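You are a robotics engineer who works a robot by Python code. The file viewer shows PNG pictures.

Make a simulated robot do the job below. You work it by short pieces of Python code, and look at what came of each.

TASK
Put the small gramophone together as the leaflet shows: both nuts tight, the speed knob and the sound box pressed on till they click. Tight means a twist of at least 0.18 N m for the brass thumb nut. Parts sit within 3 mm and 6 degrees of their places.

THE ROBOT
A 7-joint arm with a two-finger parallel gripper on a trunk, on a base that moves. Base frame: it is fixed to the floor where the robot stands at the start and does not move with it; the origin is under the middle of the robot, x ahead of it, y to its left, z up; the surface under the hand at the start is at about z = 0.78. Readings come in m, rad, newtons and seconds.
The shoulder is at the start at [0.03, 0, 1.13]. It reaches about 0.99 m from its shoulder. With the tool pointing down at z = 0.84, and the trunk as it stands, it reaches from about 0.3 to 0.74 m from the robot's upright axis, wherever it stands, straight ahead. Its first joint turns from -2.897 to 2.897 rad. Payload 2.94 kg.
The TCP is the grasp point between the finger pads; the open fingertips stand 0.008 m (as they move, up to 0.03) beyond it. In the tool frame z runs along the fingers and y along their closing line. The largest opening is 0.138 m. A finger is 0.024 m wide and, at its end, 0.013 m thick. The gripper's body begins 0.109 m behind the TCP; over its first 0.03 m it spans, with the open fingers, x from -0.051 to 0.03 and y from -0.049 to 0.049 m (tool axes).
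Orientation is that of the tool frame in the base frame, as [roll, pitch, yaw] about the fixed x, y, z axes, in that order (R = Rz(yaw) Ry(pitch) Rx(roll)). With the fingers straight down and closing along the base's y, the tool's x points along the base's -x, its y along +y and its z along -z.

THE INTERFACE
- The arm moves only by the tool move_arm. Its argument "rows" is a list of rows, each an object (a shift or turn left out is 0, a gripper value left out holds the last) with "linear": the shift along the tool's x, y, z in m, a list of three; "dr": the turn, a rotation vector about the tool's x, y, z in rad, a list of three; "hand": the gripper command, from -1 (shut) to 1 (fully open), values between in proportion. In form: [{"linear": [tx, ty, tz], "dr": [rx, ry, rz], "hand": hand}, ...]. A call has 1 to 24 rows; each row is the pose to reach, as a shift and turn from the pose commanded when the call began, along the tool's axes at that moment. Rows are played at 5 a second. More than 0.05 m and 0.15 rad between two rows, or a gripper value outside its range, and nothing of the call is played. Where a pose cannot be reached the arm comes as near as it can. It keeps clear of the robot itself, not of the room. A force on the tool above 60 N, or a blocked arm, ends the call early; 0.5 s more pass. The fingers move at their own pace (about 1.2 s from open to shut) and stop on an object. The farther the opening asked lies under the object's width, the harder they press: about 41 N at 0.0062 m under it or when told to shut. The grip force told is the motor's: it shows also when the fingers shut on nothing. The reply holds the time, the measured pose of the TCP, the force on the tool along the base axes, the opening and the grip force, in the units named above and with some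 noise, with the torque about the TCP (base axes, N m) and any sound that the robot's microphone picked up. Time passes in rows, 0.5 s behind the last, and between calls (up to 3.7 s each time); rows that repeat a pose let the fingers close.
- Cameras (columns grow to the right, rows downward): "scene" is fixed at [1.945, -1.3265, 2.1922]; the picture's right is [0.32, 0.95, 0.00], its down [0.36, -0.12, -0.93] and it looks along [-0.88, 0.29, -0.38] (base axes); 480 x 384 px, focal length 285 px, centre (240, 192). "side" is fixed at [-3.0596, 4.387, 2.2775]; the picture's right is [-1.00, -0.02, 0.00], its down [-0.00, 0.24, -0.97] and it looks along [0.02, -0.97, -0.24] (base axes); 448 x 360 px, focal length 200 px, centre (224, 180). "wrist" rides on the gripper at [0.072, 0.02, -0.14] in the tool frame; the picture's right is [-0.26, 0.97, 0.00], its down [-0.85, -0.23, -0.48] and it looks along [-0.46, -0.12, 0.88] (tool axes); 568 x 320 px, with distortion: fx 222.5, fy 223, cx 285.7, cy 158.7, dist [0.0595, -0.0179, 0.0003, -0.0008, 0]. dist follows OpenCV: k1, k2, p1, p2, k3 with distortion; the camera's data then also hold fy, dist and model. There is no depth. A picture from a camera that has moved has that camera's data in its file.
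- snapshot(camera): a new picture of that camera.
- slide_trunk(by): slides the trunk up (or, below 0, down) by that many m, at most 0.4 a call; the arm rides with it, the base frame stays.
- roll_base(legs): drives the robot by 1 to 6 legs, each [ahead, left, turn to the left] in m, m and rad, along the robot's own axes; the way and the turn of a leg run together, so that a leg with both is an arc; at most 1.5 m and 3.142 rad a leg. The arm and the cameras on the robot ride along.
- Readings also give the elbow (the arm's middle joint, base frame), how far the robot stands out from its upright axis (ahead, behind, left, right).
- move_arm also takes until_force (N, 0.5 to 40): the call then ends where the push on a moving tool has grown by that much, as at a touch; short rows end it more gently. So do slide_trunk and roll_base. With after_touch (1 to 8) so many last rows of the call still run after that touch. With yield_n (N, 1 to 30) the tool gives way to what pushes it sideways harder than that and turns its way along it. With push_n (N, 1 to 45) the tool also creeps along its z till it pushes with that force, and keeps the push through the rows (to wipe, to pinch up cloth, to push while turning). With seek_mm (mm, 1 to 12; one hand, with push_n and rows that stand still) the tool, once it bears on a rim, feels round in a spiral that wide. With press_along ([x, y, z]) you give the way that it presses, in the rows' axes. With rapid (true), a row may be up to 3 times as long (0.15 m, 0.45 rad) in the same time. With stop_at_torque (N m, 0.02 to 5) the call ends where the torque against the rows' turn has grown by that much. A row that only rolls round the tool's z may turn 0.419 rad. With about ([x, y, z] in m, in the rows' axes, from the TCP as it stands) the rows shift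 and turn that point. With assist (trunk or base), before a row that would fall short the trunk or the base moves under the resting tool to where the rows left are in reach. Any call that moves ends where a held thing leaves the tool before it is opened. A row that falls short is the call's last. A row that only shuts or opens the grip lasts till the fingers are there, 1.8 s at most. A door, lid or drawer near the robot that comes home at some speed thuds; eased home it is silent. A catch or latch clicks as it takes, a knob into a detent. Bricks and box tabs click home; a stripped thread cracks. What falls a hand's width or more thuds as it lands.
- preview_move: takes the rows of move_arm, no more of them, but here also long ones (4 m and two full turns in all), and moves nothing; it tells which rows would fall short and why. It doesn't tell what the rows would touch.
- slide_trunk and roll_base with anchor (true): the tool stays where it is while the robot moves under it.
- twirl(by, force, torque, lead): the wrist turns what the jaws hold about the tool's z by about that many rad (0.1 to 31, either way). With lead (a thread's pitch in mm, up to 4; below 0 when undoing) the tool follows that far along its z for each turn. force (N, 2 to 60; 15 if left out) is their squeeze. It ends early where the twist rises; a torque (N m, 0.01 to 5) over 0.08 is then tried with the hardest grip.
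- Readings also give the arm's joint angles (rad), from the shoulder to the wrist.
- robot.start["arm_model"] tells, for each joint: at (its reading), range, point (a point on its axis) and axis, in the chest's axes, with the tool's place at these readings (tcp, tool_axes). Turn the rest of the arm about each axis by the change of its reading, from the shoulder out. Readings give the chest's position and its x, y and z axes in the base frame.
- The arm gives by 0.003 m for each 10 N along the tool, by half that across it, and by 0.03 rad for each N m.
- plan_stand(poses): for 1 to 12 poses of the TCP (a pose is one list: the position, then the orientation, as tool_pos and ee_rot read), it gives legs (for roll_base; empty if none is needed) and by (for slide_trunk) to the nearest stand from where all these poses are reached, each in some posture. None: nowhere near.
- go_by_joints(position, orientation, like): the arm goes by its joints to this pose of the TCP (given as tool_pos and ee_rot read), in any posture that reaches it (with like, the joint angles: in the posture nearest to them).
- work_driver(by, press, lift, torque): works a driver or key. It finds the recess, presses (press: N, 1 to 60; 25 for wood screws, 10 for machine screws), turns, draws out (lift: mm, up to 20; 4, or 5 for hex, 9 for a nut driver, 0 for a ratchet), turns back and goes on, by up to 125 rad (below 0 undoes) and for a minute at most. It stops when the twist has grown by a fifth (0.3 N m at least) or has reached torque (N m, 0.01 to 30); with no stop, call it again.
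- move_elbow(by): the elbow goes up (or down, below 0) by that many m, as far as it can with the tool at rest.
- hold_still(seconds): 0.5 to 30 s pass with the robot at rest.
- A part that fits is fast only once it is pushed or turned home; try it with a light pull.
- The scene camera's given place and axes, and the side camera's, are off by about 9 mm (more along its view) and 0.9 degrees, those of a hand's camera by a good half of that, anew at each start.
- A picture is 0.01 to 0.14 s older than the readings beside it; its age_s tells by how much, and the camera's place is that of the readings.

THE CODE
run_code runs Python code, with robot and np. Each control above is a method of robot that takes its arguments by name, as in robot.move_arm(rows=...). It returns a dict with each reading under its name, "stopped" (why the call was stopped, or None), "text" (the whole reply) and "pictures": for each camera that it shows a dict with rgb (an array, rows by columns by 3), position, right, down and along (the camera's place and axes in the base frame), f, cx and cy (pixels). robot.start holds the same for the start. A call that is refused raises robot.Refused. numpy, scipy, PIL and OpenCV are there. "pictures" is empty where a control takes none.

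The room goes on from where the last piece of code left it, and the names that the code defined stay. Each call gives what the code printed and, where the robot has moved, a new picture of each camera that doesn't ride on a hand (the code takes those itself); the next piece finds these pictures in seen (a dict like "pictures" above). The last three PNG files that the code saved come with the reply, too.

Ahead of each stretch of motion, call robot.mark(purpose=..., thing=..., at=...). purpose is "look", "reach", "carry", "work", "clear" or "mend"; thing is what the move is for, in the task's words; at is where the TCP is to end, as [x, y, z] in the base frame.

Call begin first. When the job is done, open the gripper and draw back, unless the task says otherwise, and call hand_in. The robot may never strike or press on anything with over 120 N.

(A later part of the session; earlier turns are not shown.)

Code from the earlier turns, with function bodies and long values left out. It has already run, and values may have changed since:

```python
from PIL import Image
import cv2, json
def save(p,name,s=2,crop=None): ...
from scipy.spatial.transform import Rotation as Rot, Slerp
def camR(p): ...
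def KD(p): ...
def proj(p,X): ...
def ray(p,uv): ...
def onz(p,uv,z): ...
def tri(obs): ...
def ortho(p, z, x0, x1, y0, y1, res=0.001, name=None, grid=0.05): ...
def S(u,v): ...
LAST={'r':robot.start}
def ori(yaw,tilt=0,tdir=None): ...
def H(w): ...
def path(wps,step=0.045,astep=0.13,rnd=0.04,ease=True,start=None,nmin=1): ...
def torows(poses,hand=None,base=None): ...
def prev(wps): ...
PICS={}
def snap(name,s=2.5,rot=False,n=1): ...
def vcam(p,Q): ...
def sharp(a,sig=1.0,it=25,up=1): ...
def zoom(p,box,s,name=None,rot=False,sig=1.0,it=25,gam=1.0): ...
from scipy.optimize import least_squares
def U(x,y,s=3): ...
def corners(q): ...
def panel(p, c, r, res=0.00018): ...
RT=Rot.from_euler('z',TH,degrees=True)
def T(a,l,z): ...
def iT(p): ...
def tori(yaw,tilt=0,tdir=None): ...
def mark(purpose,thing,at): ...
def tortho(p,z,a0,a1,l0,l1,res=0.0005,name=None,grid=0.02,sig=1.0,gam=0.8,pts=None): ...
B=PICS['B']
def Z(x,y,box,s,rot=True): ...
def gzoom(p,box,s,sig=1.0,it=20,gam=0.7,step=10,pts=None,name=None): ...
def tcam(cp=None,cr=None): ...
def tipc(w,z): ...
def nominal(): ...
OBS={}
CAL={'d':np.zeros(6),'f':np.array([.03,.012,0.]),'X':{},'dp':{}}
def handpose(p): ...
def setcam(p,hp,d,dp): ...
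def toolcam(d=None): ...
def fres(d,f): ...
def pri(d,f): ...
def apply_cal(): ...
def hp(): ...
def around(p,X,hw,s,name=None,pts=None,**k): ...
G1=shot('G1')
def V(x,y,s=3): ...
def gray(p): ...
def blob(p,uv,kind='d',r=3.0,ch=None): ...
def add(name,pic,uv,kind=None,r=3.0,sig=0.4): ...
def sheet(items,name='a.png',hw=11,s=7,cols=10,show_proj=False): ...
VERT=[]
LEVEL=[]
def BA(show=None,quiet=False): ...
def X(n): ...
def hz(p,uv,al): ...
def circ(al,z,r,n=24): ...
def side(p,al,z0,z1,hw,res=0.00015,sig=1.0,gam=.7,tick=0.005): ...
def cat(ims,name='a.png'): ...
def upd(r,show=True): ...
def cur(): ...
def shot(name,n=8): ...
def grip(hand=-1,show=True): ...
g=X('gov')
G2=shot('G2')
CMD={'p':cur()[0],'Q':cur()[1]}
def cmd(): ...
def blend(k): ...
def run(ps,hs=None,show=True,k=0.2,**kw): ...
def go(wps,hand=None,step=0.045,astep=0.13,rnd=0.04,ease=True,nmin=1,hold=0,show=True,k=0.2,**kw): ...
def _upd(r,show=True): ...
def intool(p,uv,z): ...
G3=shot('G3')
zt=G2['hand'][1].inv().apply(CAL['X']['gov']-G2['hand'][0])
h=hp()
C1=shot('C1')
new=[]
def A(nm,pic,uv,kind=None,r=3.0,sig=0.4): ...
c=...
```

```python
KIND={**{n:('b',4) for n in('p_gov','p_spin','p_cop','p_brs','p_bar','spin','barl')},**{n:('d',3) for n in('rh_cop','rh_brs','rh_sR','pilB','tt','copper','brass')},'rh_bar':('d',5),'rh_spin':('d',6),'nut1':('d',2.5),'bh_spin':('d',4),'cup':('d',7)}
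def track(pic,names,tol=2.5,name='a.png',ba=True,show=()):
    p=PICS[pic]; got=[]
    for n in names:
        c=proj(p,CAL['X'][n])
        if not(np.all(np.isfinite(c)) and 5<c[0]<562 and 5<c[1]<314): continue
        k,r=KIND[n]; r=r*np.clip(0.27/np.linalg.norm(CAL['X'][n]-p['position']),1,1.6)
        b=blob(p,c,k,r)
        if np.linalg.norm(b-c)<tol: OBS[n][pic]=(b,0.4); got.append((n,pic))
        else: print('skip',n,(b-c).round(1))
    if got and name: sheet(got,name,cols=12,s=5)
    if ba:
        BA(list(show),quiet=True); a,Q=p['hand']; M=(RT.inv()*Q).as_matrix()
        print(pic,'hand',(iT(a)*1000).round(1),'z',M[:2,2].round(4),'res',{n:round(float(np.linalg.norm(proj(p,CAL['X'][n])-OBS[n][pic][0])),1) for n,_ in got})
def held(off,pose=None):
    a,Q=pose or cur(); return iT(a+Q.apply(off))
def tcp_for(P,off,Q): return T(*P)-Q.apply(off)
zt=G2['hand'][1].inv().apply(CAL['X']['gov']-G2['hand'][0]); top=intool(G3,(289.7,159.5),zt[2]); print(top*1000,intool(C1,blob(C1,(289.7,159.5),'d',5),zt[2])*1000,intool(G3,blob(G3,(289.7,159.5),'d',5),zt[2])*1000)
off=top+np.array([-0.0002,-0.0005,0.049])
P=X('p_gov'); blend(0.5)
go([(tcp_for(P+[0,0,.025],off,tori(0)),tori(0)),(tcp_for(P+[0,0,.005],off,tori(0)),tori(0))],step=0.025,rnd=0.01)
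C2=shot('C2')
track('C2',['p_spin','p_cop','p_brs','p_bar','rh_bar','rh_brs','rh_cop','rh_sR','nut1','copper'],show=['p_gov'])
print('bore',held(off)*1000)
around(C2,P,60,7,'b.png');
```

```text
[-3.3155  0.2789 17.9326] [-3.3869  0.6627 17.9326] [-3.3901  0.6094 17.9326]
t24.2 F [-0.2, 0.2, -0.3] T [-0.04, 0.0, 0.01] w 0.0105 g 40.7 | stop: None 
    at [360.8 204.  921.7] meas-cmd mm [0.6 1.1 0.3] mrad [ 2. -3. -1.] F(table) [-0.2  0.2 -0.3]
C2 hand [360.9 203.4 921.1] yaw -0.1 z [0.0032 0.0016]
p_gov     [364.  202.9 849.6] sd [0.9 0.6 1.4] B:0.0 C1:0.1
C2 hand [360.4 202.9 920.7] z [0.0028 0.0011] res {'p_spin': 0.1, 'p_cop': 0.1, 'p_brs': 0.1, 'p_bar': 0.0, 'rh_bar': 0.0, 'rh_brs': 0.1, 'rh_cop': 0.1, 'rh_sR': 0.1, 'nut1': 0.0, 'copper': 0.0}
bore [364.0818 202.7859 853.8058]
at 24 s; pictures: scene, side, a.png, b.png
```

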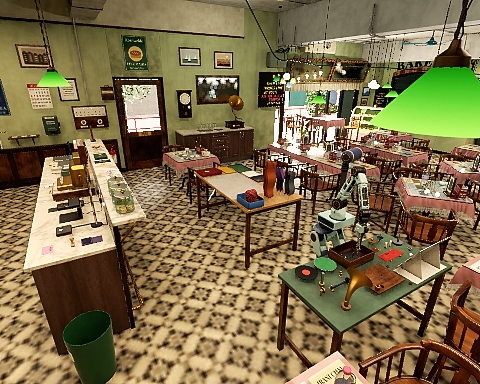

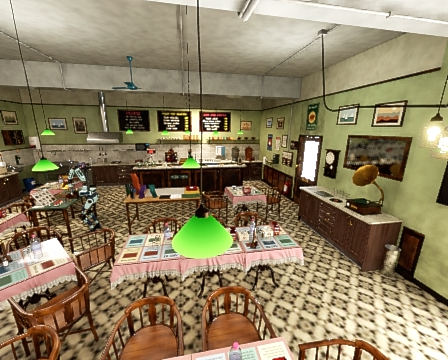

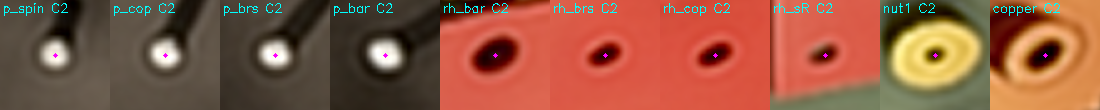

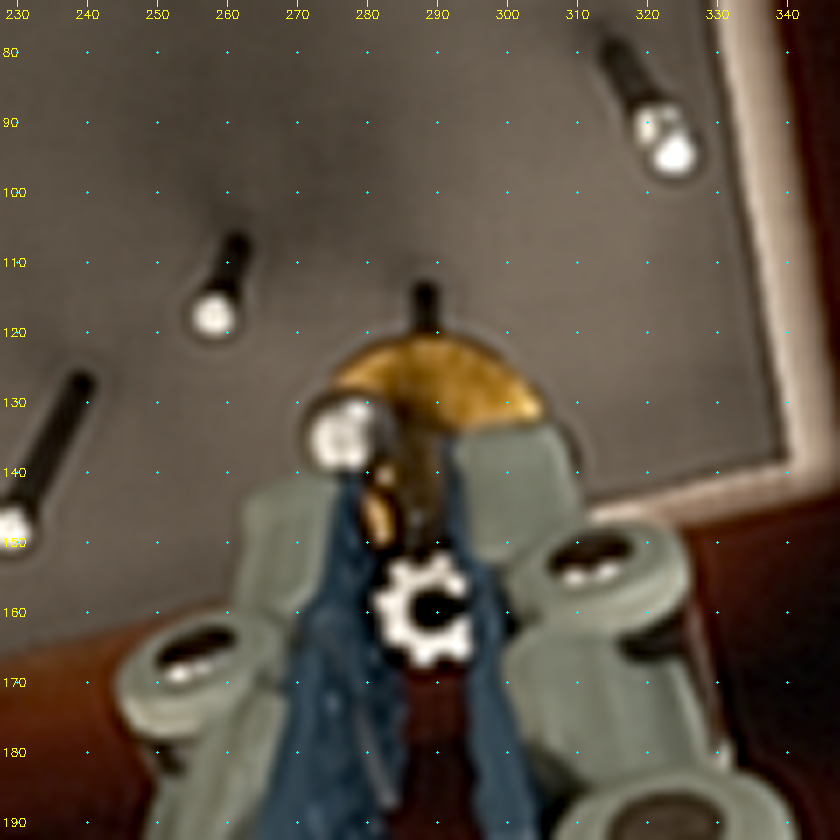

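```python
def down(steps,force=6,dxy=(0,0),hand=None,**kw):
    """lower straight down by the given steps (mm), with a sideways correction (table frame, m) in the first row"""
    a,Q=cmd(); z=np.cumsum(steps)/1000; d=T(dxy[0],dxy[1],0); z0=cur()[0][2]
    r=run([(a+d-[0,0,t],Q) for t in z],hand,until_force=force,**kw)
    print('    went down %.1f of %.1f'%((z0-cur()[0][2])*1000,z[-1]*1000)); return r
mark('carry','governor',cmd()[0]-[0,0,0.061])
r=down([2,1.5,1.5,1.5,1.5,2]+[4.6]*10+[2,1.5,1.5,1.2,1.2,1.2,1.2],force=5)
print(held(off)*1000)
C3=shot('C3'); around(C3,P,60,7,'b.png');
```

```text
t29.0 F [-0.6, -0.4, 1.9] T [0.01, -0.01, 0.0] w 0.0105 g 40.9 | stop: None 
    at [361.8 203.2 856.1] meas-cmd mm [1.5 0.1 0.4] mrad [ 1. -2. -3.] F(table) [-0.7 -0.3  1.9]
    went down 64.6 of 65.8
[365.4809 203.0279 789.178 ]
C3 hand [361.  203.4 856.5] yaw -0.2 z [0.0028 0.0009]
at 29 s; pictures: scene, side, b.png
```

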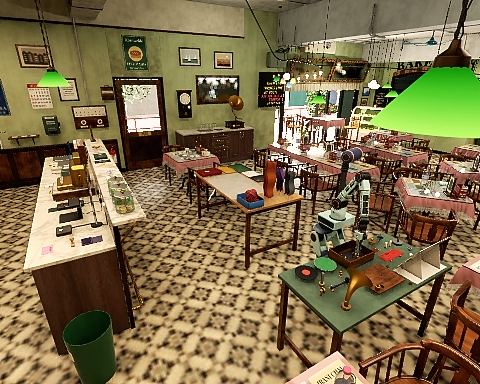

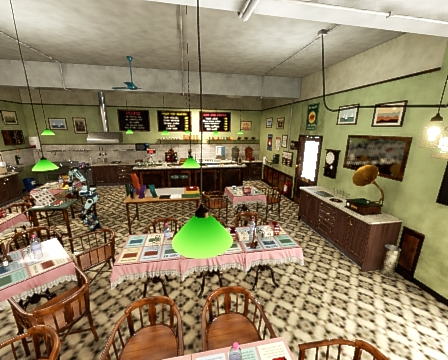

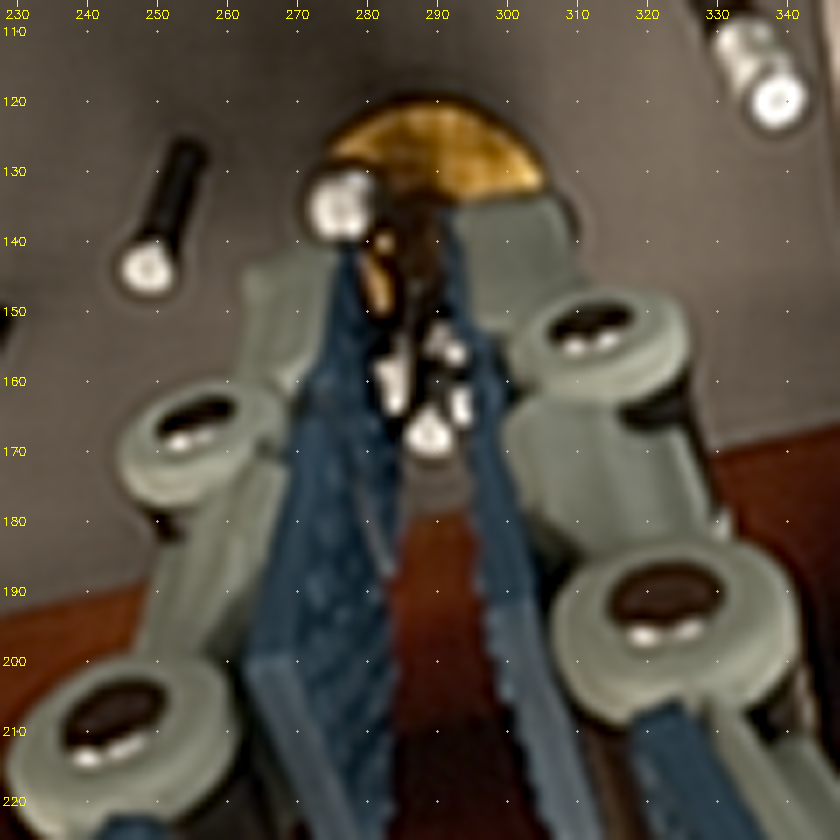

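```python
def release(w,thing,to):
    mark('clear',thing,to); return grip(H(w),False)
h=iT(cmd()[0]); b=X('barl')
release(0.026,'governor',T(h[0],h[1],0.93))
mark('reach','spring barrel',T(b[0],b[1],0.87))
go([(T(h[0],h[1],0.955),tori(0)),(T(b[0],b[1],0.96),tori(0)),(T(b[0],b[1],0.905),tori(0)),(T(b[0],b[1],0.87),tori(0))],hand=H(0.03),rnd=0.035)
D1=shot('D1')
gzoom(D1,(0,0,568,320),2.5,step=20,name='b.png')
track('D1',['barl','pilB','spin','brass','copper','cup'],show=['barl'])
```

```text
t33.4 F [-0.1, 0.6, 0.8] T [0.0, 0.01, 0.02] w 0.0294 g 0.0 | stop: None 
    at [406.  703.1 869.7] meas-cmd mm [ 2.1  2.3 -0.3] mrad [-0. -1. -3.] F(table) [0.  0.6 0.8]
D1 hand [406.5 703.  869.2] yaw -0.2 z [ 0.001  -0.0009]
barl      [404.8 700.9 880.5] sd [0.9 0.5 1.2] B:0.6 G1:0.2 D1:0.4
D1 hand [406.1 703.2 869.4] z [ 0.0021 -0.0005] res {'barl': 0.4, 'pilB': 0.1, 'cup': 1.2}
at 33 s; pictures: scene, side, b.png, a.png
```

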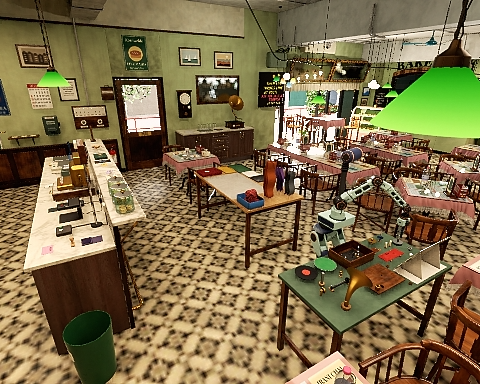

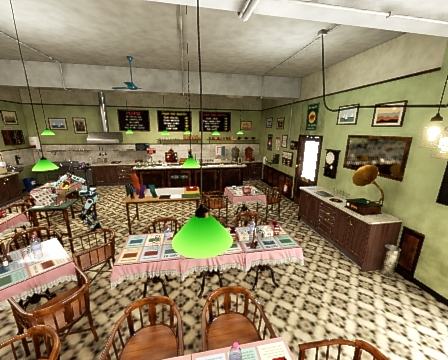

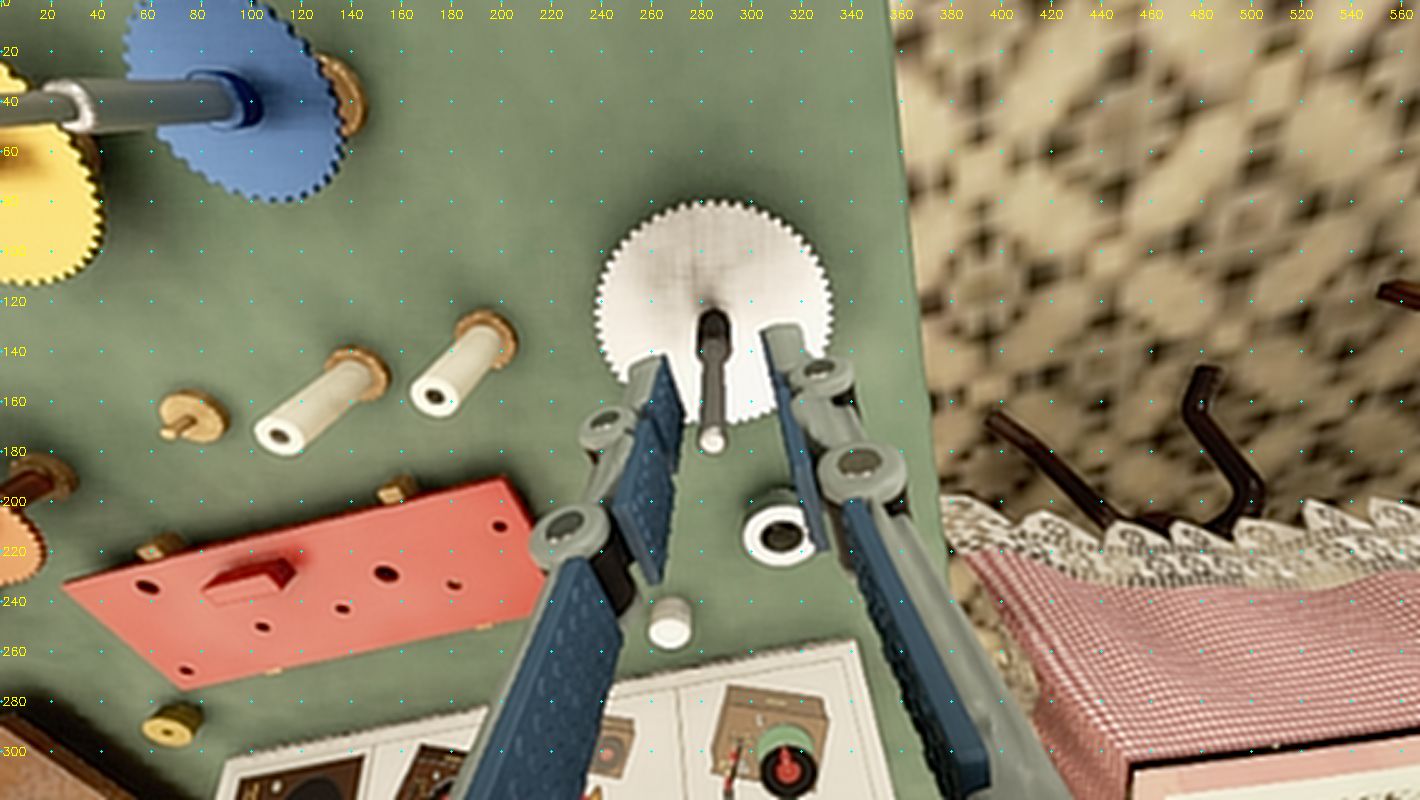

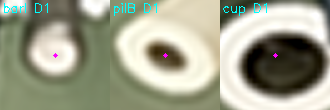

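```python
del OBS['cup']['D1']; new=[]
A('pilA','D1',V(436,396,2.5),'d',4);A('pilA','B',U(457,523),'d',3)
A('rh_sL','D1',V(500,526,2.5),'d',3.5);A('rh_gov','D1',V(454,585,2.5),'d',3);A('knob','D1',V(670,631,2.5),sig=.7)
LEVEL.append(('rh_cop','rh_brs','rh_bar','rh_spin','rh_sR','rh_sL','rh_gov'))
track('D1',['rh_bar','rh_brs','rh_cop','rh_sR','rh_spin','nut1'],name=None,show=['barl','pilA','pilB','rh_sL','rh_gov','knob'])
def edgepts(p,P,N,w=0.003,sign=0,ch=None,cam=None):
    """for model points P with normals N (3D), the offset of the strongest edge along N within +-w"""
    a=p.get('f32',p['rgb']).astype(np.float32); a=a if ch is None else (a@np.array(ch,np.float32))[...,None]
    ts=np.linspace(-w,w,41); G=P[:,None,:]+ts[None,:,None]*N[:,None,:]
    uv=np.nan_to_num(proj(cam or p,G),nan=-100).astype(np.float32)
    s=cv2.remap(a,uv[...,0],uv[...,1],cv2.INTER_CUBIC).reshape(len(P),41,-1)
    from scipy.ndimage import gaussian_filter1d
    d=gaussian_filter1d(s,2.0,axis=1,order=1,mode='nearest')
    g=np.linalg.norm(d,axis=2) if not sign else sign*d.mean(2)
    i=g[:,2:-2].argmax(1)+2; k=np.arange(len(P)); y0,y1,y2=g[k,i-1],g[k,i],g[k,i+1]
    t=ts[i]+np.clip(.5*(y0-y2)/(y0-2*y1+y2-1e-9),-1,1)*(ts[1]-ts[0])
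    q=proj(cam or p,P+t[:,None]*N)
    ok=(i>2)&(i<38)&np.isfinite(q).all(1)&(q[:,0]>2)&(q[:,0]<565)&(q[:,1]>2)&(q[:,1]<317)&(y1>0.3*np.median(y1))
    return q[ok],ok
def fitcirc(views,c,r,fix='',w=0.003,sign=0,ch=None,tool=False,name=None,s=6):
    """views: [(picture, from deg, to deg)] angles from +a toward +l (or tool x toward y). c in table (or tool) frame"""
    q=np.r_[c,r].astype(float); free=[i for i,k in enumerate('alzr') if k not in fix]
    W=(lambda v:v) if tool else RT.apply; Wi=(lambda v:v) if tool else RT.inv().apply
    for it in range(3):
        obs=[]
        for p,t0,t1 in views:
            cam=toolcam() if tool else p
            t=np.radians(np.arange(t0,t1,2.5)); N=np.c_[np.cos(t),np.sin(t),0*t]
            uv,ok=edgepts(p,W(q[:3]+q[3]*N),W(N),w if it==0 else min(w,.002),sign,ch,cam)
            obs.append((Wi(np.array(cam['position'])),Wi(ray(cam,uv)),uv,p))
        def res(x):
            y=q.copy(); y[free]=x
            return np.concatenate([np.linalg.norm((o+v*((y[2]-o[2])/v[:,2])[:,None])[:,:2]-y[:2],axis=1)-y[3] for o,v,_,_ in obs])*1000
        S=least_squares(res,q[free],loss='cauchy',f_scale=.3,x_scale=.001); q[free]=S.x
    print('circle',(q*1000).round(2),'mad %.2f'%np.median(np.abs(S.fun)),len(S.fun))
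    if name:
        ims=[]
        for o,v,uv,p in obs:
            cam=toolcam() if tool else p; t=np.radians(np.arange(0,360,10)); m=proj(cam,W(q[:3]+q[3]*np.c_[np.cos(t),np.sin(t),0*t]))
            lo=np.clip(np.nanmin(m,0)-8,0,[560,312]).astype(int); hi=np.clip(np.nanmax(m,0)+9,8,[568,320]).astype(int)
            ims.append(gzoom(p,(lo[0],lo[1],hi[0],hi[1]),s,pts=m,step=20))
        cat(ims,name)
    return q
b=X('barl')
cb=fitcirc([(B,0,360),(D1,50,310),(G1,-50,50),(G1,130,250)],[b[0],b[1],0.80],0.044,ch=(.3,0,.7),sign=-1,name='a.png',s=4)
d=b-hp(); print(d*1000)
a,Q=cmd()
r=run([(a+T(d[0]*.7,d[1],0),Q)]+[(a+T(d[0]*.7,d[1],0),Q)]*4,[H(0.022),H(0.012),-1,-1,-1])
D2=shot('D2'); around(D2,b-[0,0,.05],60,7,'b.png');
```

```text
barl      [404.5 700.8 880.9] sd [0.8 0.5 1.1] B:0.4 G1:0.1 D1:0.2
pilA      [392.2 604.3 831.5] sd [0.8 0.6 1.1] D1:0.0 B:0.0
pilB      [392.1 544.2 831.2] sd [0.7 0.6 1. ] B:0.1 G1:0.1 D1:0.0
rh_sL     [479.1 572.  794.2] sd [1.  0.7 1. ] D1:0.0
rh_gov    [508.9 532.2 794.2] sd [1.1 0.8 1. ] D1:0.0
knob      [576.1 627.4 791.3] sd [2.6 1.  2.3] B:0.3 G1:0.4 D1:0.1
D1 hand [406.1 703.  869. ] z [ 0.0012 -0.001 ] res {'rh_bar': 0.1, 'rh_brs': 0.1, 'rh_cop': 0.1, 'rh_sR': 0.1, 'rh_spin': 0.1, 'nut1': 0.1}
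circle [403.34 700.88 801.6   44.58] mad 0.43 312
[-1.5663 -2.1405 11.901 ]
t34.8 F [0.3, 0.9, -0.1] T [0.04, -0.01, 0.0] w 0.0082 g 40.7 | stop: None 
    at [403.8 700.2 869.4] meas-cmd mm [ 0.5  1.  -0.5] mrad [ 2. -3. -2.] F(table) [-0.1  0.3  0.1]
D2 hand [403.8 700.1 869.8] yaw -0.2 z [0.0031 0.0009]
at 35 s; pictures: scene, side, a.png, b.png
```

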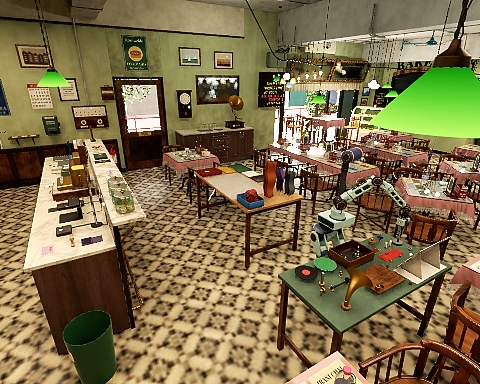

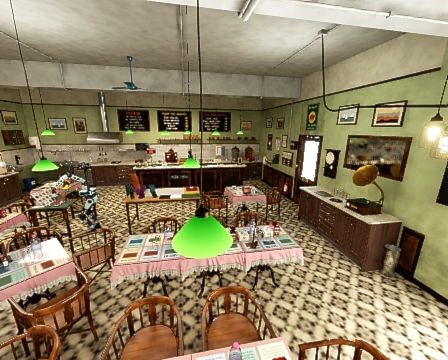

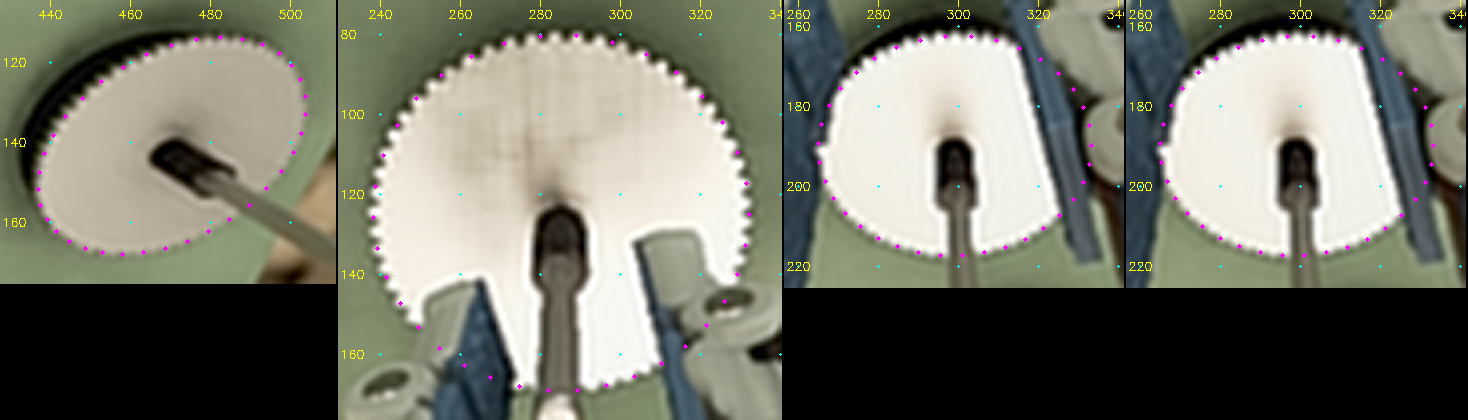

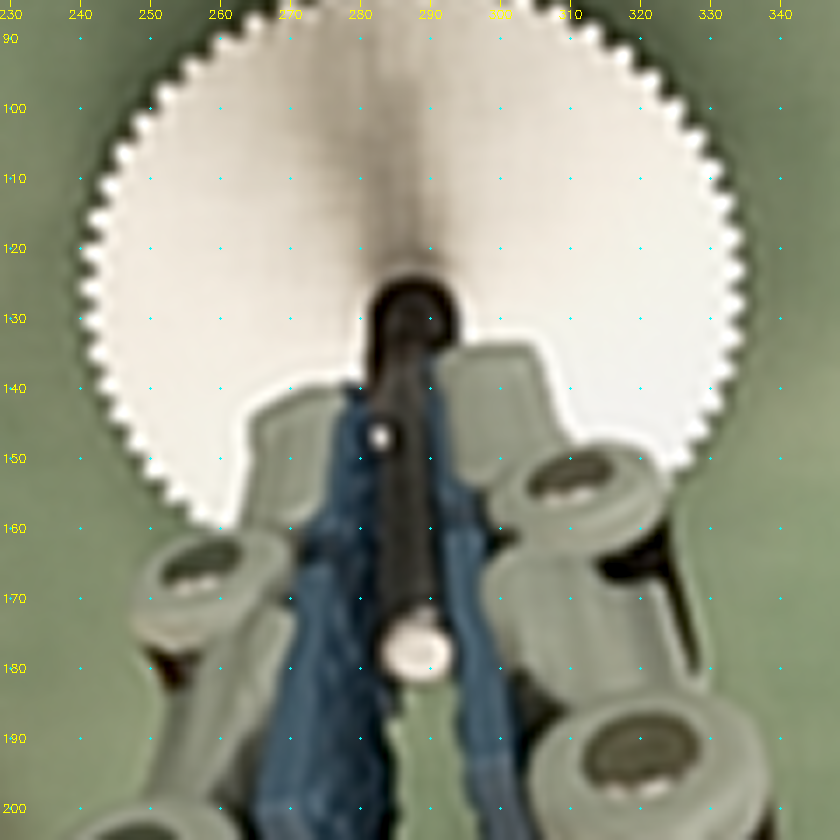

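```python
zt=D1['hand'][0][2]+0.0005-cb[2]
ct=fitcirc([(D2,-110,110)],[0,0,zt],cb[3],fix='z',ch=(.3,0,.7),sign=-1,tool=True)
off=np.array([ct[0],ct[1],zt+cb[2]-0.776]); P=X('p_bar'); print(off,P)
h=iT(cmd()[0]); q=tcp_for(P+[0,0,.006],off,tori(0))
mark('carry','spring barrel',q-[0,0,0.043])
go([(T(h[0],h[1],0.985),tori(0)),(q+[0,0,0.06],tori(0)),(q+[0,0,0.012],tori(0)),(q,tori(0))],rnd=0.035)
D3=shot('D3')
ct2=fitcirc([(D3,-110,110)],[0,0,zt],cb[3],fix='z',ch=(.3,0,.7),sign=-1,tool=True)
gzoom(D3,(0,0,568,320),2.5,step=20,name='b.png')
track('D3',['p_spin','p_cop','p_gov','tt','nut1','rh_bar','rh_sR','copper'],show=['p_bar'])
off[:2]=ct2[:2]; print('bore',held(off)*1000)
```

```text
circle [ 1.03 -0.15 67.91 44.55] mad 0.40 88
[ 0.001  -0.0002  0.0935] [0.3224 0.0583 0.8278]
t39.2 F [0.0, -0.4, -2.3] T [0.01, 0.01, 0.01] w 0.0082 g 41.0 | stop: None 
    at [324.   58.9 927.5] meas-cmd mm [0.6 0.4 0.1] mrad [ 2. -3. -1.] F(table) [-0.1 -0.4 -2.3]
D3 hand [324.4  59.1 927. ] yaw -0.1 z [0.0031 0.002 ]
circle [ 1.31 -0.27 67.91 44.72] mad 0.50 88
p_bar     [322.4  58.2 827.6] sd [0.8 0.7 1.1] C1:0.1 C2:0.0
D3 hand [324.3  58.8 926.9] z [0.0027 0.0015] res {'p_spin': 0.1, 'p_cop': 0.1, 'p_gov': 0.0, 'tt': 0.1, 'nut1': 0.1, 'rh_sR': 0.1}
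bore [323.2816  58.6972 833.3539]
at 39 s; pictures: scene, side, b.png, a.png
```

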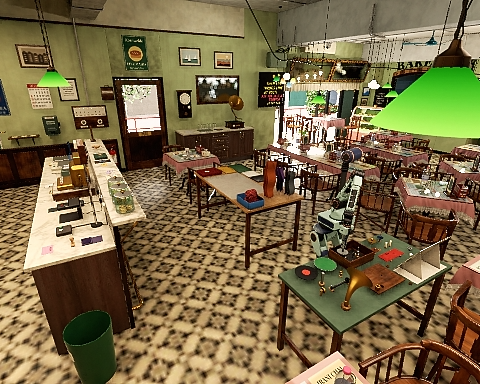

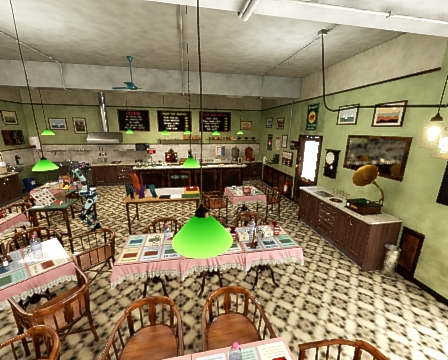

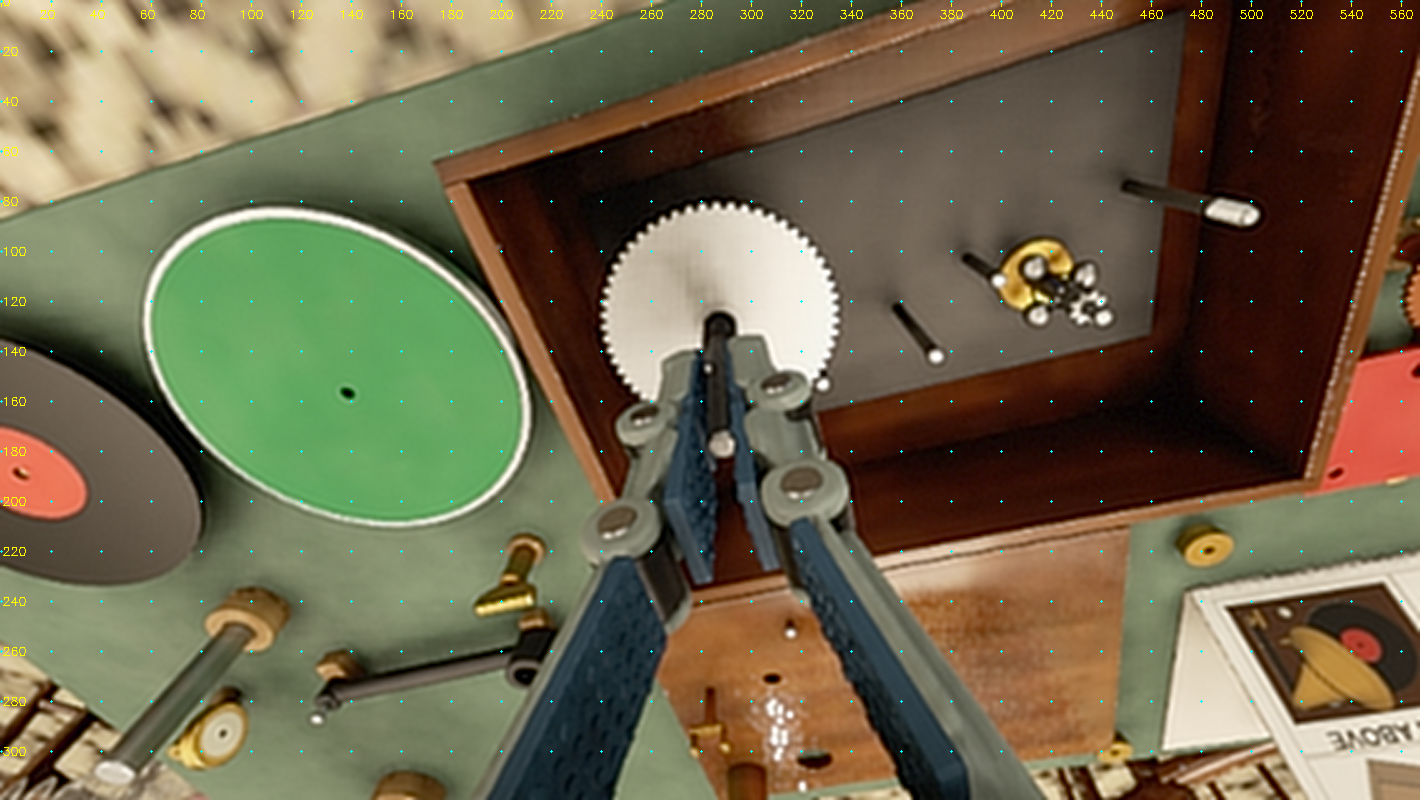

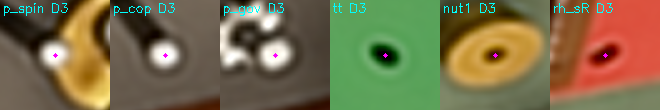

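```python
e=X('p_bar')-held(off); print(e*1000)
r=down([1.5,1.5,1.5,1.5,1.5,1.5,2]+[4.5]*6+[2,1.5,1.5,1.2,1.2,1.2],force=6,dxy=e[:2])
print(held(off)*1000)
```

```text
[-0.8579 -0.5059 -5.7418]
t43.7 F [0.4, -0.5, -2.6] T [0.01, -0.01, -0.02] w 0.0082 g 41.3 | stop: stopped in row 19: the force on the tool changed by as much as was asked; the commanded pose now lies on the row's line, as far along as the tool got stopped in row 19: the force on the tool changed by as much as was asked; the commanded pose now lies on the row's line, as far along as the tool got
    at [323.8  58.1 884.3] meas-cmd mm [1.1 0.1 3.5] mrad [ 1. -2. -3.] F(table) [ 0.3 -0.6 -2.6]
    went down 42.6 of 46.6
[322.7601  57.9962 790.789 ]
at 44 s; pictures: scene, side
```

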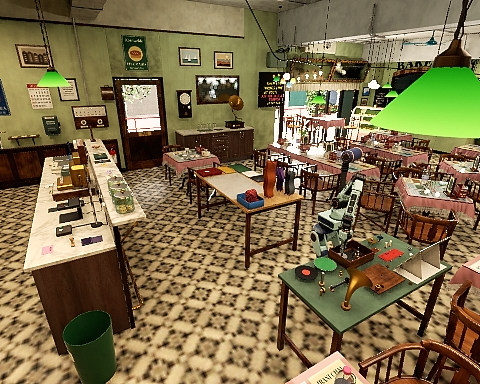

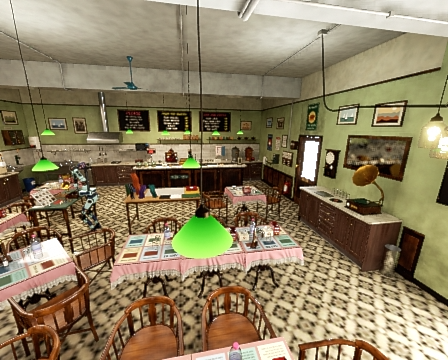

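```python
cbr=fitcirc([(B,0,360),(G1,0,360)],[*X('brass')[:2],0.812],0.040,w=.005,name='a.png',s=4)
csp=fitcirc([(B,0,360),(G1,0,360),(D1,-60,120)],[*X('spin')[:2],0.815],0.027,w=.004,ch=(-.5,0,.8),sign=-1,name='b.png',s=4)
ccp=fitcirc([(B,90,270),(G1,0,360),(C1,0,360)],[*X('copper')[:2],0.815],0.031,w=.005,ch=(1,0,0),sign=-1,name='c.png',s=4)
ims=[np.array(Image.open(n)) for n in('a.png','b.png','c.png')]; cat(ims,'a.png')
import os; os.remove('c.png')
cat([side(C1,X('copper'),.76,.86,.04,.0002),side(G1,X('copper'),.76,.86,.04,.0002),side(G1,X('brass'),.76,.86,.045,.0002),side(G2,X('spin'),.76,.86,.035,.0002)],'b.png')
```

```text
circle [287.45 494.32 812.65  38.54] mad 0.37 288
circle [297.33 594.14 822.69  26.16] mad 0.36 341
circle [402.29 374.12 817.41  30.69] mad 0.44 360
at 44 s; pictures: b.png
```

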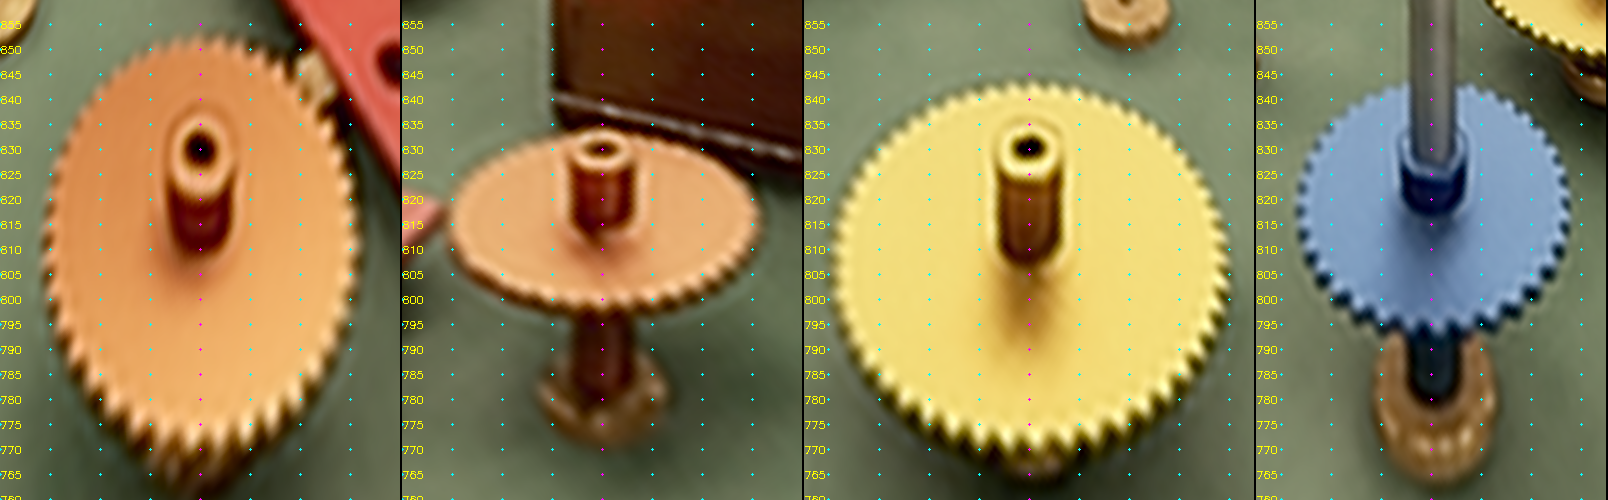

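```python
del OBS['barl']; OBS.pop('gov',None)
def upd(r,show=True):
    LAST['est']=None
    if r['stopped']: r['text']='\n'.join(l for l in r['text'].split('\n') if r['stopped'] not in l)
    return _upd(r,show)
h=iT(cmd()[0]); b=X('pilB')
release(0.026,'spring barrel',T(h[0],h[1],0.95))
mark('reach','pillar',T(b[0],b[1],0.844))
go([(T(h[0],h[1],0.965),tori(0)),(T(b[0],b[1]-0.02,0.94),tori(-88)),(T(b[0],b[1],0.88),tori(-90)),(T(b[0],b[1],0.844),tori(-90))],hand=H(0.032),rnd=0.03)
E1=shot('E1')
gzoom(E1,(0,0,568,320),2.5,step=20,name='b.png')
KIND.update(pilA=('d',3),rh_sL=('d',3),rh_gov=('d',3))
track('E1',['pilB','pilA','brass','copper','rh_bar','rh_brs','rh_cop','rh_sR','rh_spin','rh_sL','rh_gov','nut1'],show=['pilB'],tol=3.5)
print(CAL['d']*1000)
```

```text
t48.1 F [-0.1, -0.9, 0.6] T [0.01, 0.01, -0.01] w 0.0319 g 0.0 | stop: None 
    at [388.8 543.9 842. ] meas-cmd mm [-3.2 -0.3 -2. ] mrad [-5.  2.  7.] F(table) [-0.3 -0.9  0.6]
E1 hand [388.8 543.1 841.9] yaw -89.6 z [-0.0014 -0.005 ]
pilB      [391.9 543.9 831.4] sd [0.5 0.5 0.9] B:0.1 G1:0.1 D1:0.5 E1:0.5
E1 hand [388.5 543.4 842.1] z [-0.001  -0.0053] res {'pilB': 0.5, 'pilA': 0.6, 'brass': 0.1, 'copper': 0.1, 'rh_bar': 0.7, 'rh_brs': 0.0, 'rh_cop': 0.1, 'rh_sR': 0.1, 'rh_spin': 0.1, 'rh_sL': 0.2, 'rh_gov': 0.2, 'nut1': 0.1}
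[ 5.6144  1.7223  7.8978  7.1234 -8.9047  4.8082]
at 48 s; pictures: scene, side, b.png, a.png
```

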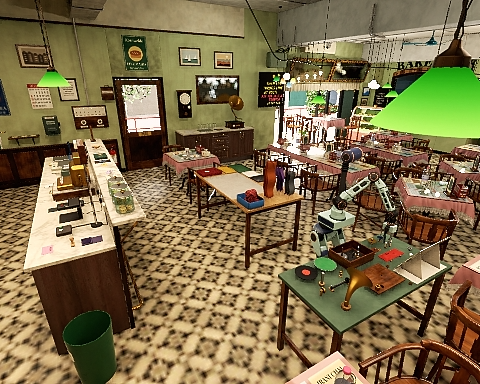

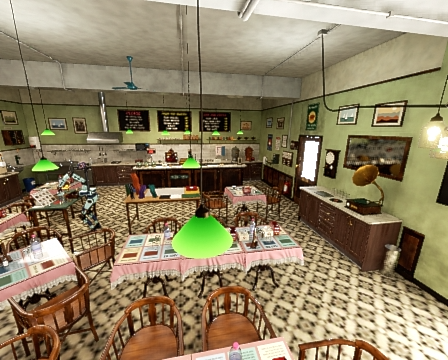

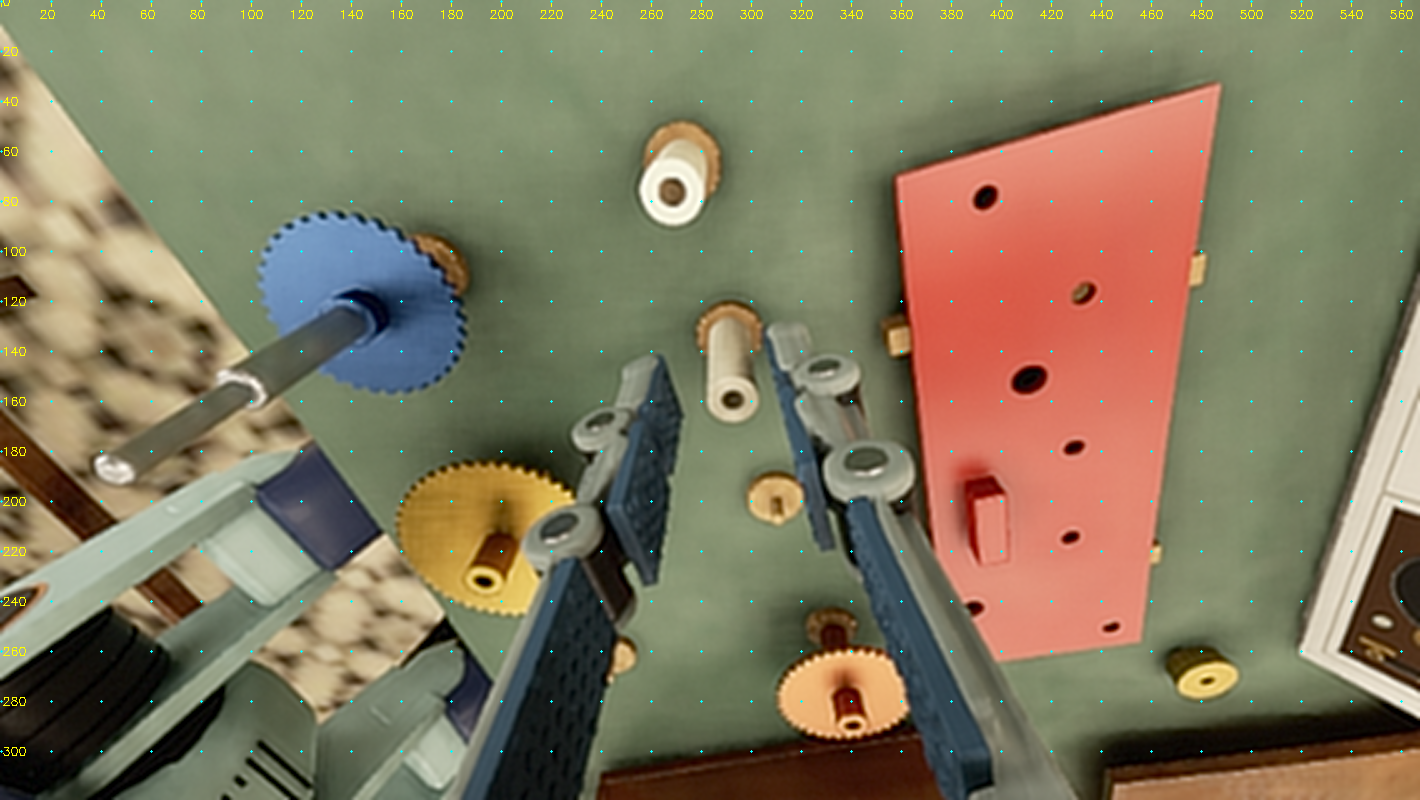

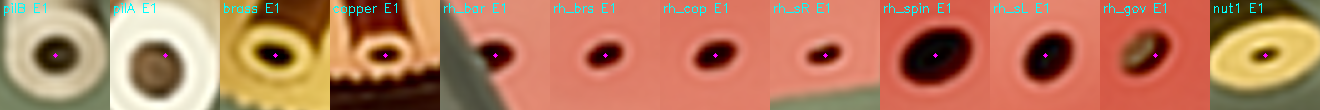

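```python
add('pilA','E1',V(672,191,2.5),'d',7); del OBS['rh_bar']['E1']; add('rh_gov','E1',V(1084,293,2.5),sig=.6)
BA(['pilB','pilA'])
def close_on(P,w0_,dz=0.0,hand=-1,ky=1.0,kx=1.0):
    """shift onto the axis at P while the fingers close"""
    a,Q=cmd(); ah,Qh=cur(); d=Qh.inv().apply(T(*P)-ah); print('offset in tool',(d*1000).round(1))
    s=Qh.apply([d[0]*kx,d[1]*ky,0]); s[2]=dz
    return run([(a+s,Q)]*5,[H(w0_-0.004),H(w0_-0.008),hand,hand,hand],k=0.3)
mark('reach','pillar',T(*X('pilB')[:2],0.843))
close_on(X('pilB'),0.032)
E2=shot('E2')
track('E2',['brass','copper','rh_brs','rh_cop','rh_sR','rh_spin','rh_sL','nut1'],name=None)
zt=E2['hand'][0][2]-X('pilB')[2]; c=blob(E2,proj(E2,CAL['X']['pilB']),'d',5); print(c,intool(E2,c,zt)*1000,E2['hand'][1].inv().apply(CAL['X']['pilB']-E2['hand'][0])*1000)
around(E2,X('pilB'),40,8,'b.png');
```

```text
cal [ 5.86  1.79  7.71  7.29 -9.44  4.91 28.79 11.79  0.67] sd [0.5 0.3 0.6 1.1 2.  1.3 0.8 0.2 0.2] rms 0.33
pilB      [391.9 543.8 831.5] sd [0.5 0.5 0.9] B:0.1 G1:0.1 D1:0.1 E1:0.1
pilA      [392.3 603.6 831.4] sd [0.5 0.5 0.9] D1:0.2 B:0.3 E1:0.2
offset in tool [ 0.3  3.2 10.7]
t49.7 F [1.0, 0.1, 0.4] T [0.0, 0.03, 0.0] w 0.0154 g 40.7 | stop: None 
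    at [392.6 544.5 842.8] meas-cmd mm [-2.   0.  -0.8] mrad [-4.  1.  6.] F(table) [-0.3  0.1  0.2]
E2 hand [392.7 543.7 842.4] yaw -89.6 z [-0.001  -0.0041]
E2 hand [392.5 543.8 842.1] z [-0.001 -0.004] res {'brass': 0.1, 'copper': 0.0, 'rh_brs': 0.1, 'rh_cop': 0.1, 'rh_sR': 0.0, 'rh_spin': 0.1, 'rh_sL': 0.1, 'nut1': 0.1}
[288.4229 160.8463] [-0.1009  0.0217 10.5407] [ 0.0295 -0.5692 10.5413]
at 50 s; pictures: scene, side, b.png
```

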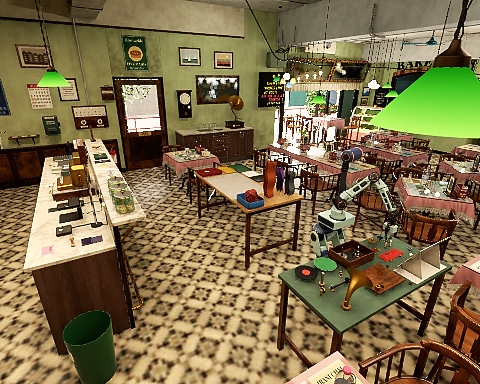

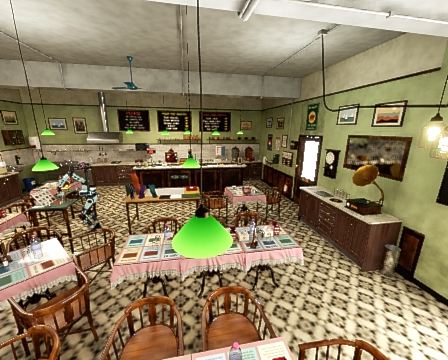

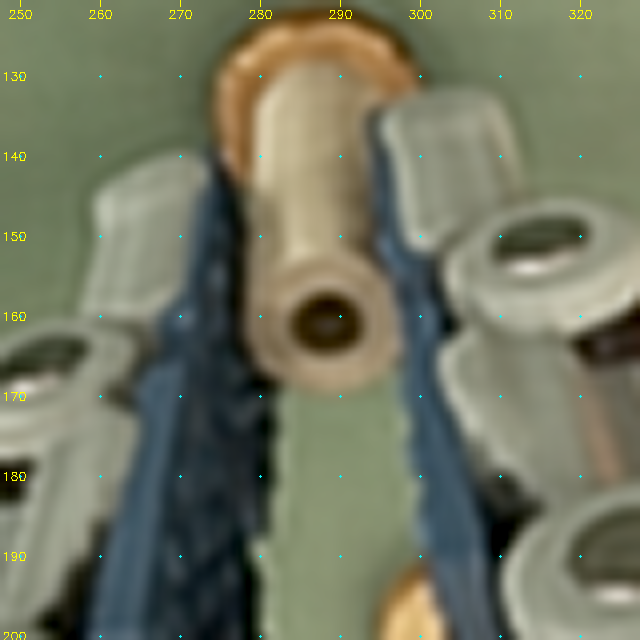

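```python
def bottom(top,Q,L):
    d=Q.inv().apply([0,0,-1.]); return np.array([top[0]+L*d[0],top[1],top[2]+L])
def shiftRP():
    return np.mean([X('rh_'+k)-X('p_'+k) for k in('cop','brs','spin','bar','gov')],0)*[1,1,0]
def stud(k):
    q=X('rh_'+k)-shiftRP(); q[2]=X(k)[2]; return q
print(shiftRP()*1000,stud('sL')*1000,X('sL')*1000,stud('sR')*1000,X('sR')*1000)
off=bottom(intool(E2,c,zt),E2['hand'][1],0.0495); OBS['pilB_old']=OBS.pop('pilB'); CAL['X']['pilB_old']=CAL['X']['pilB']
Qy=tori(-90); h=iT(cmd()[0]); q=tcp_for(stud('sL')+[0,0,.006],off,Qy)
mark('carry','pillar',q-[0,0,0.073])
go([(T(h[0],h[1],0.885),Qy),(T(h[0],h[1]-0.03,0.955),Qy),(q+[0,0,0.035],Qy),(q,Qy)],rnd=0.022)
E3=shot('E3')
gzoom(E3,(0,0,568,320),2.5,step=20,name='b.png')
track('E3',['p_spin','p_cop','p_gov','p_brs','nut1','bh_spin','tt'],show=['p_gov'])
print('bore',held(off)*1000,stud('sL')*1000)
```

```text
[144.5545 329.7137  -0.    ] [333.9894 242.3407 857.6593] [334.2616 242.2388 857.6593] [382.4006  31.7031 857.656 ] [382.1659  32.1534 857.656 ]
t52.3 F [-0.3, 0.9, -0.1] T [-0.01, -0.03, 0.02] w 0.0154 g 40.2 | stop: None 
    at [333.  241.5 922.8] meas-cmd mm [-0.9 -0.8 -0.9] mrad [-5.  2.  7.] F(table) [-0.1  0.9 -0.1]
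E3 hand [333.  240.6 923.1] yaw -89.6 z [-0.0012 -0.0053]
skip p_gov [-3.5  2.9]
skip p_brs [ 3.2 -1.8]
p_gov     [364.5 202.8 849.1] sd [0.5 0.4 0.8] B:0.0 C1:0.0 D3:0.1
E3 hand [332.  240.1 923.2] z [-0.0015 -0.0054] res {'p_spin': 0.5, 'p_cop': 0.4, 'tt': 0.5}
bore [331.9527 239.9152 863.1147] [334.5918 242.1608 856.9469]
at 52 s; pictures: scene, side, b.png, a.png
```

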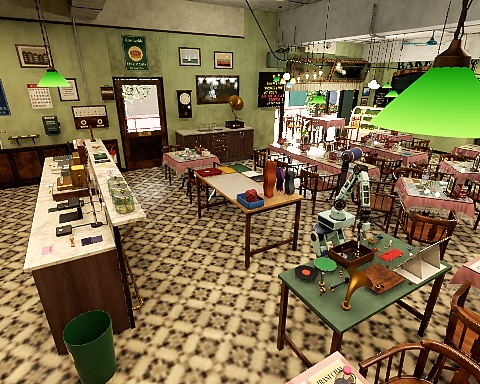

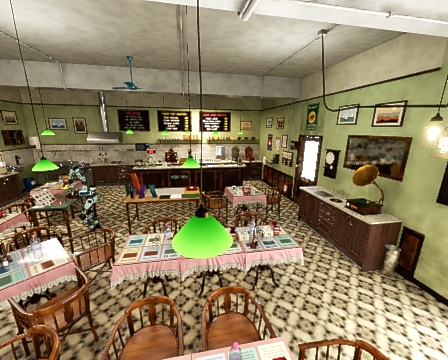

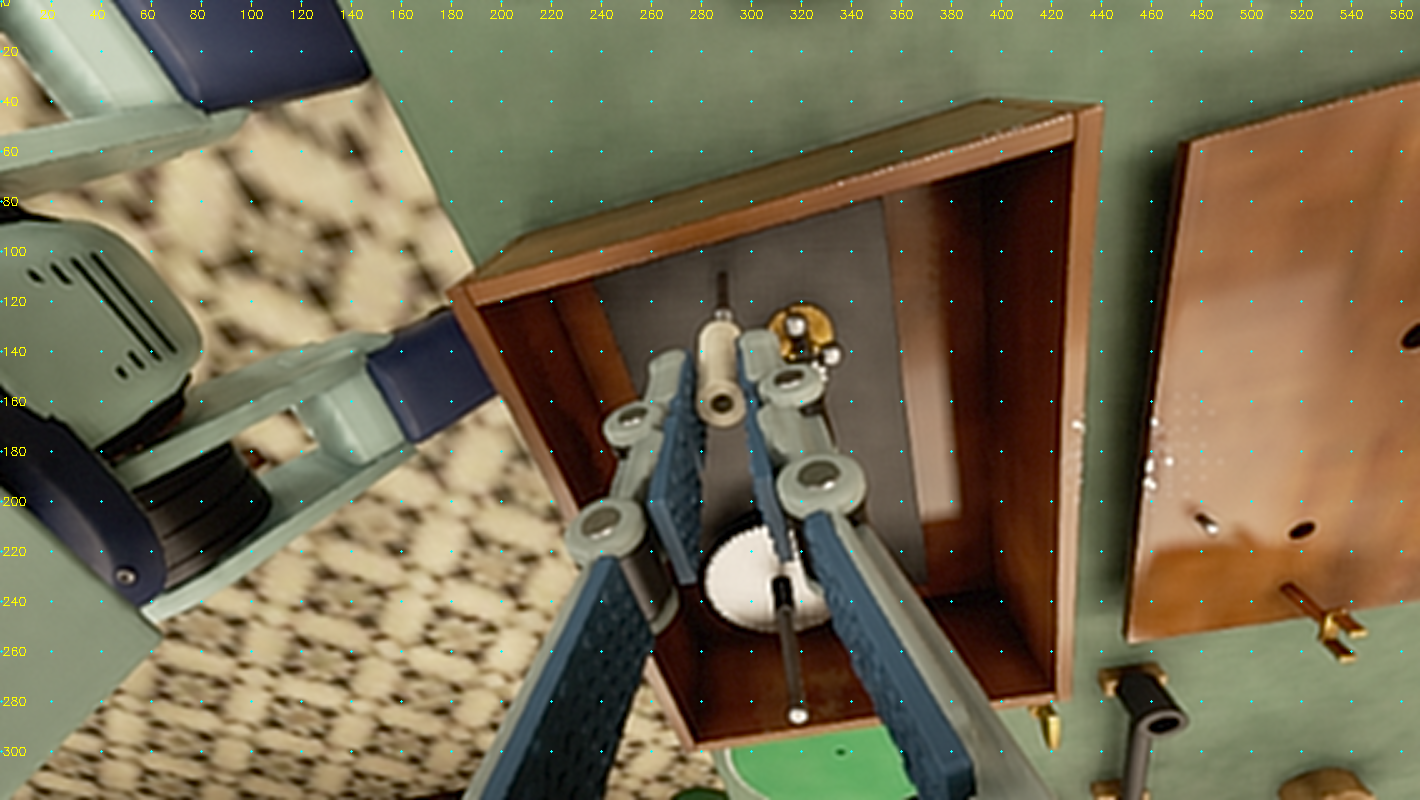

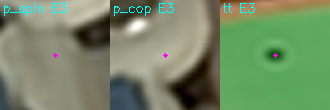

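```python
del OBS['p_spin']['E3'],OBS['p_cop']['E3']
BA([],quiet=True)
ims=[around(E3,X(n),18,10,pts=[X(n)]) for n in('cFL','cNL','cNR','cFR')]
s_=stud('sL')
ims2=around(E3,s_-[0,0,.02],(36,22),10,pts=[s_,X('b_sL'),held(off),s_-[0,0,.015]])
ims3=around(C3,s_,22,10,pts=[s_,X('b_sL')])
ims=np.hstack(ims); lo=np.hstack([ims2,ims3]); lo=np.pad(lo,((0,0),(0,ims.shape[1]-lo.shape[1]),(0,0)))
Image.fromarray(np.vstack([ims,lo])).save('a.png'); print(held(off)*1000,s_*1000)
```

```text
[332.9432 240.3642 863.0363] [333.9942 242.3488 857.6537]
at 52 s; pictures: a.png
```

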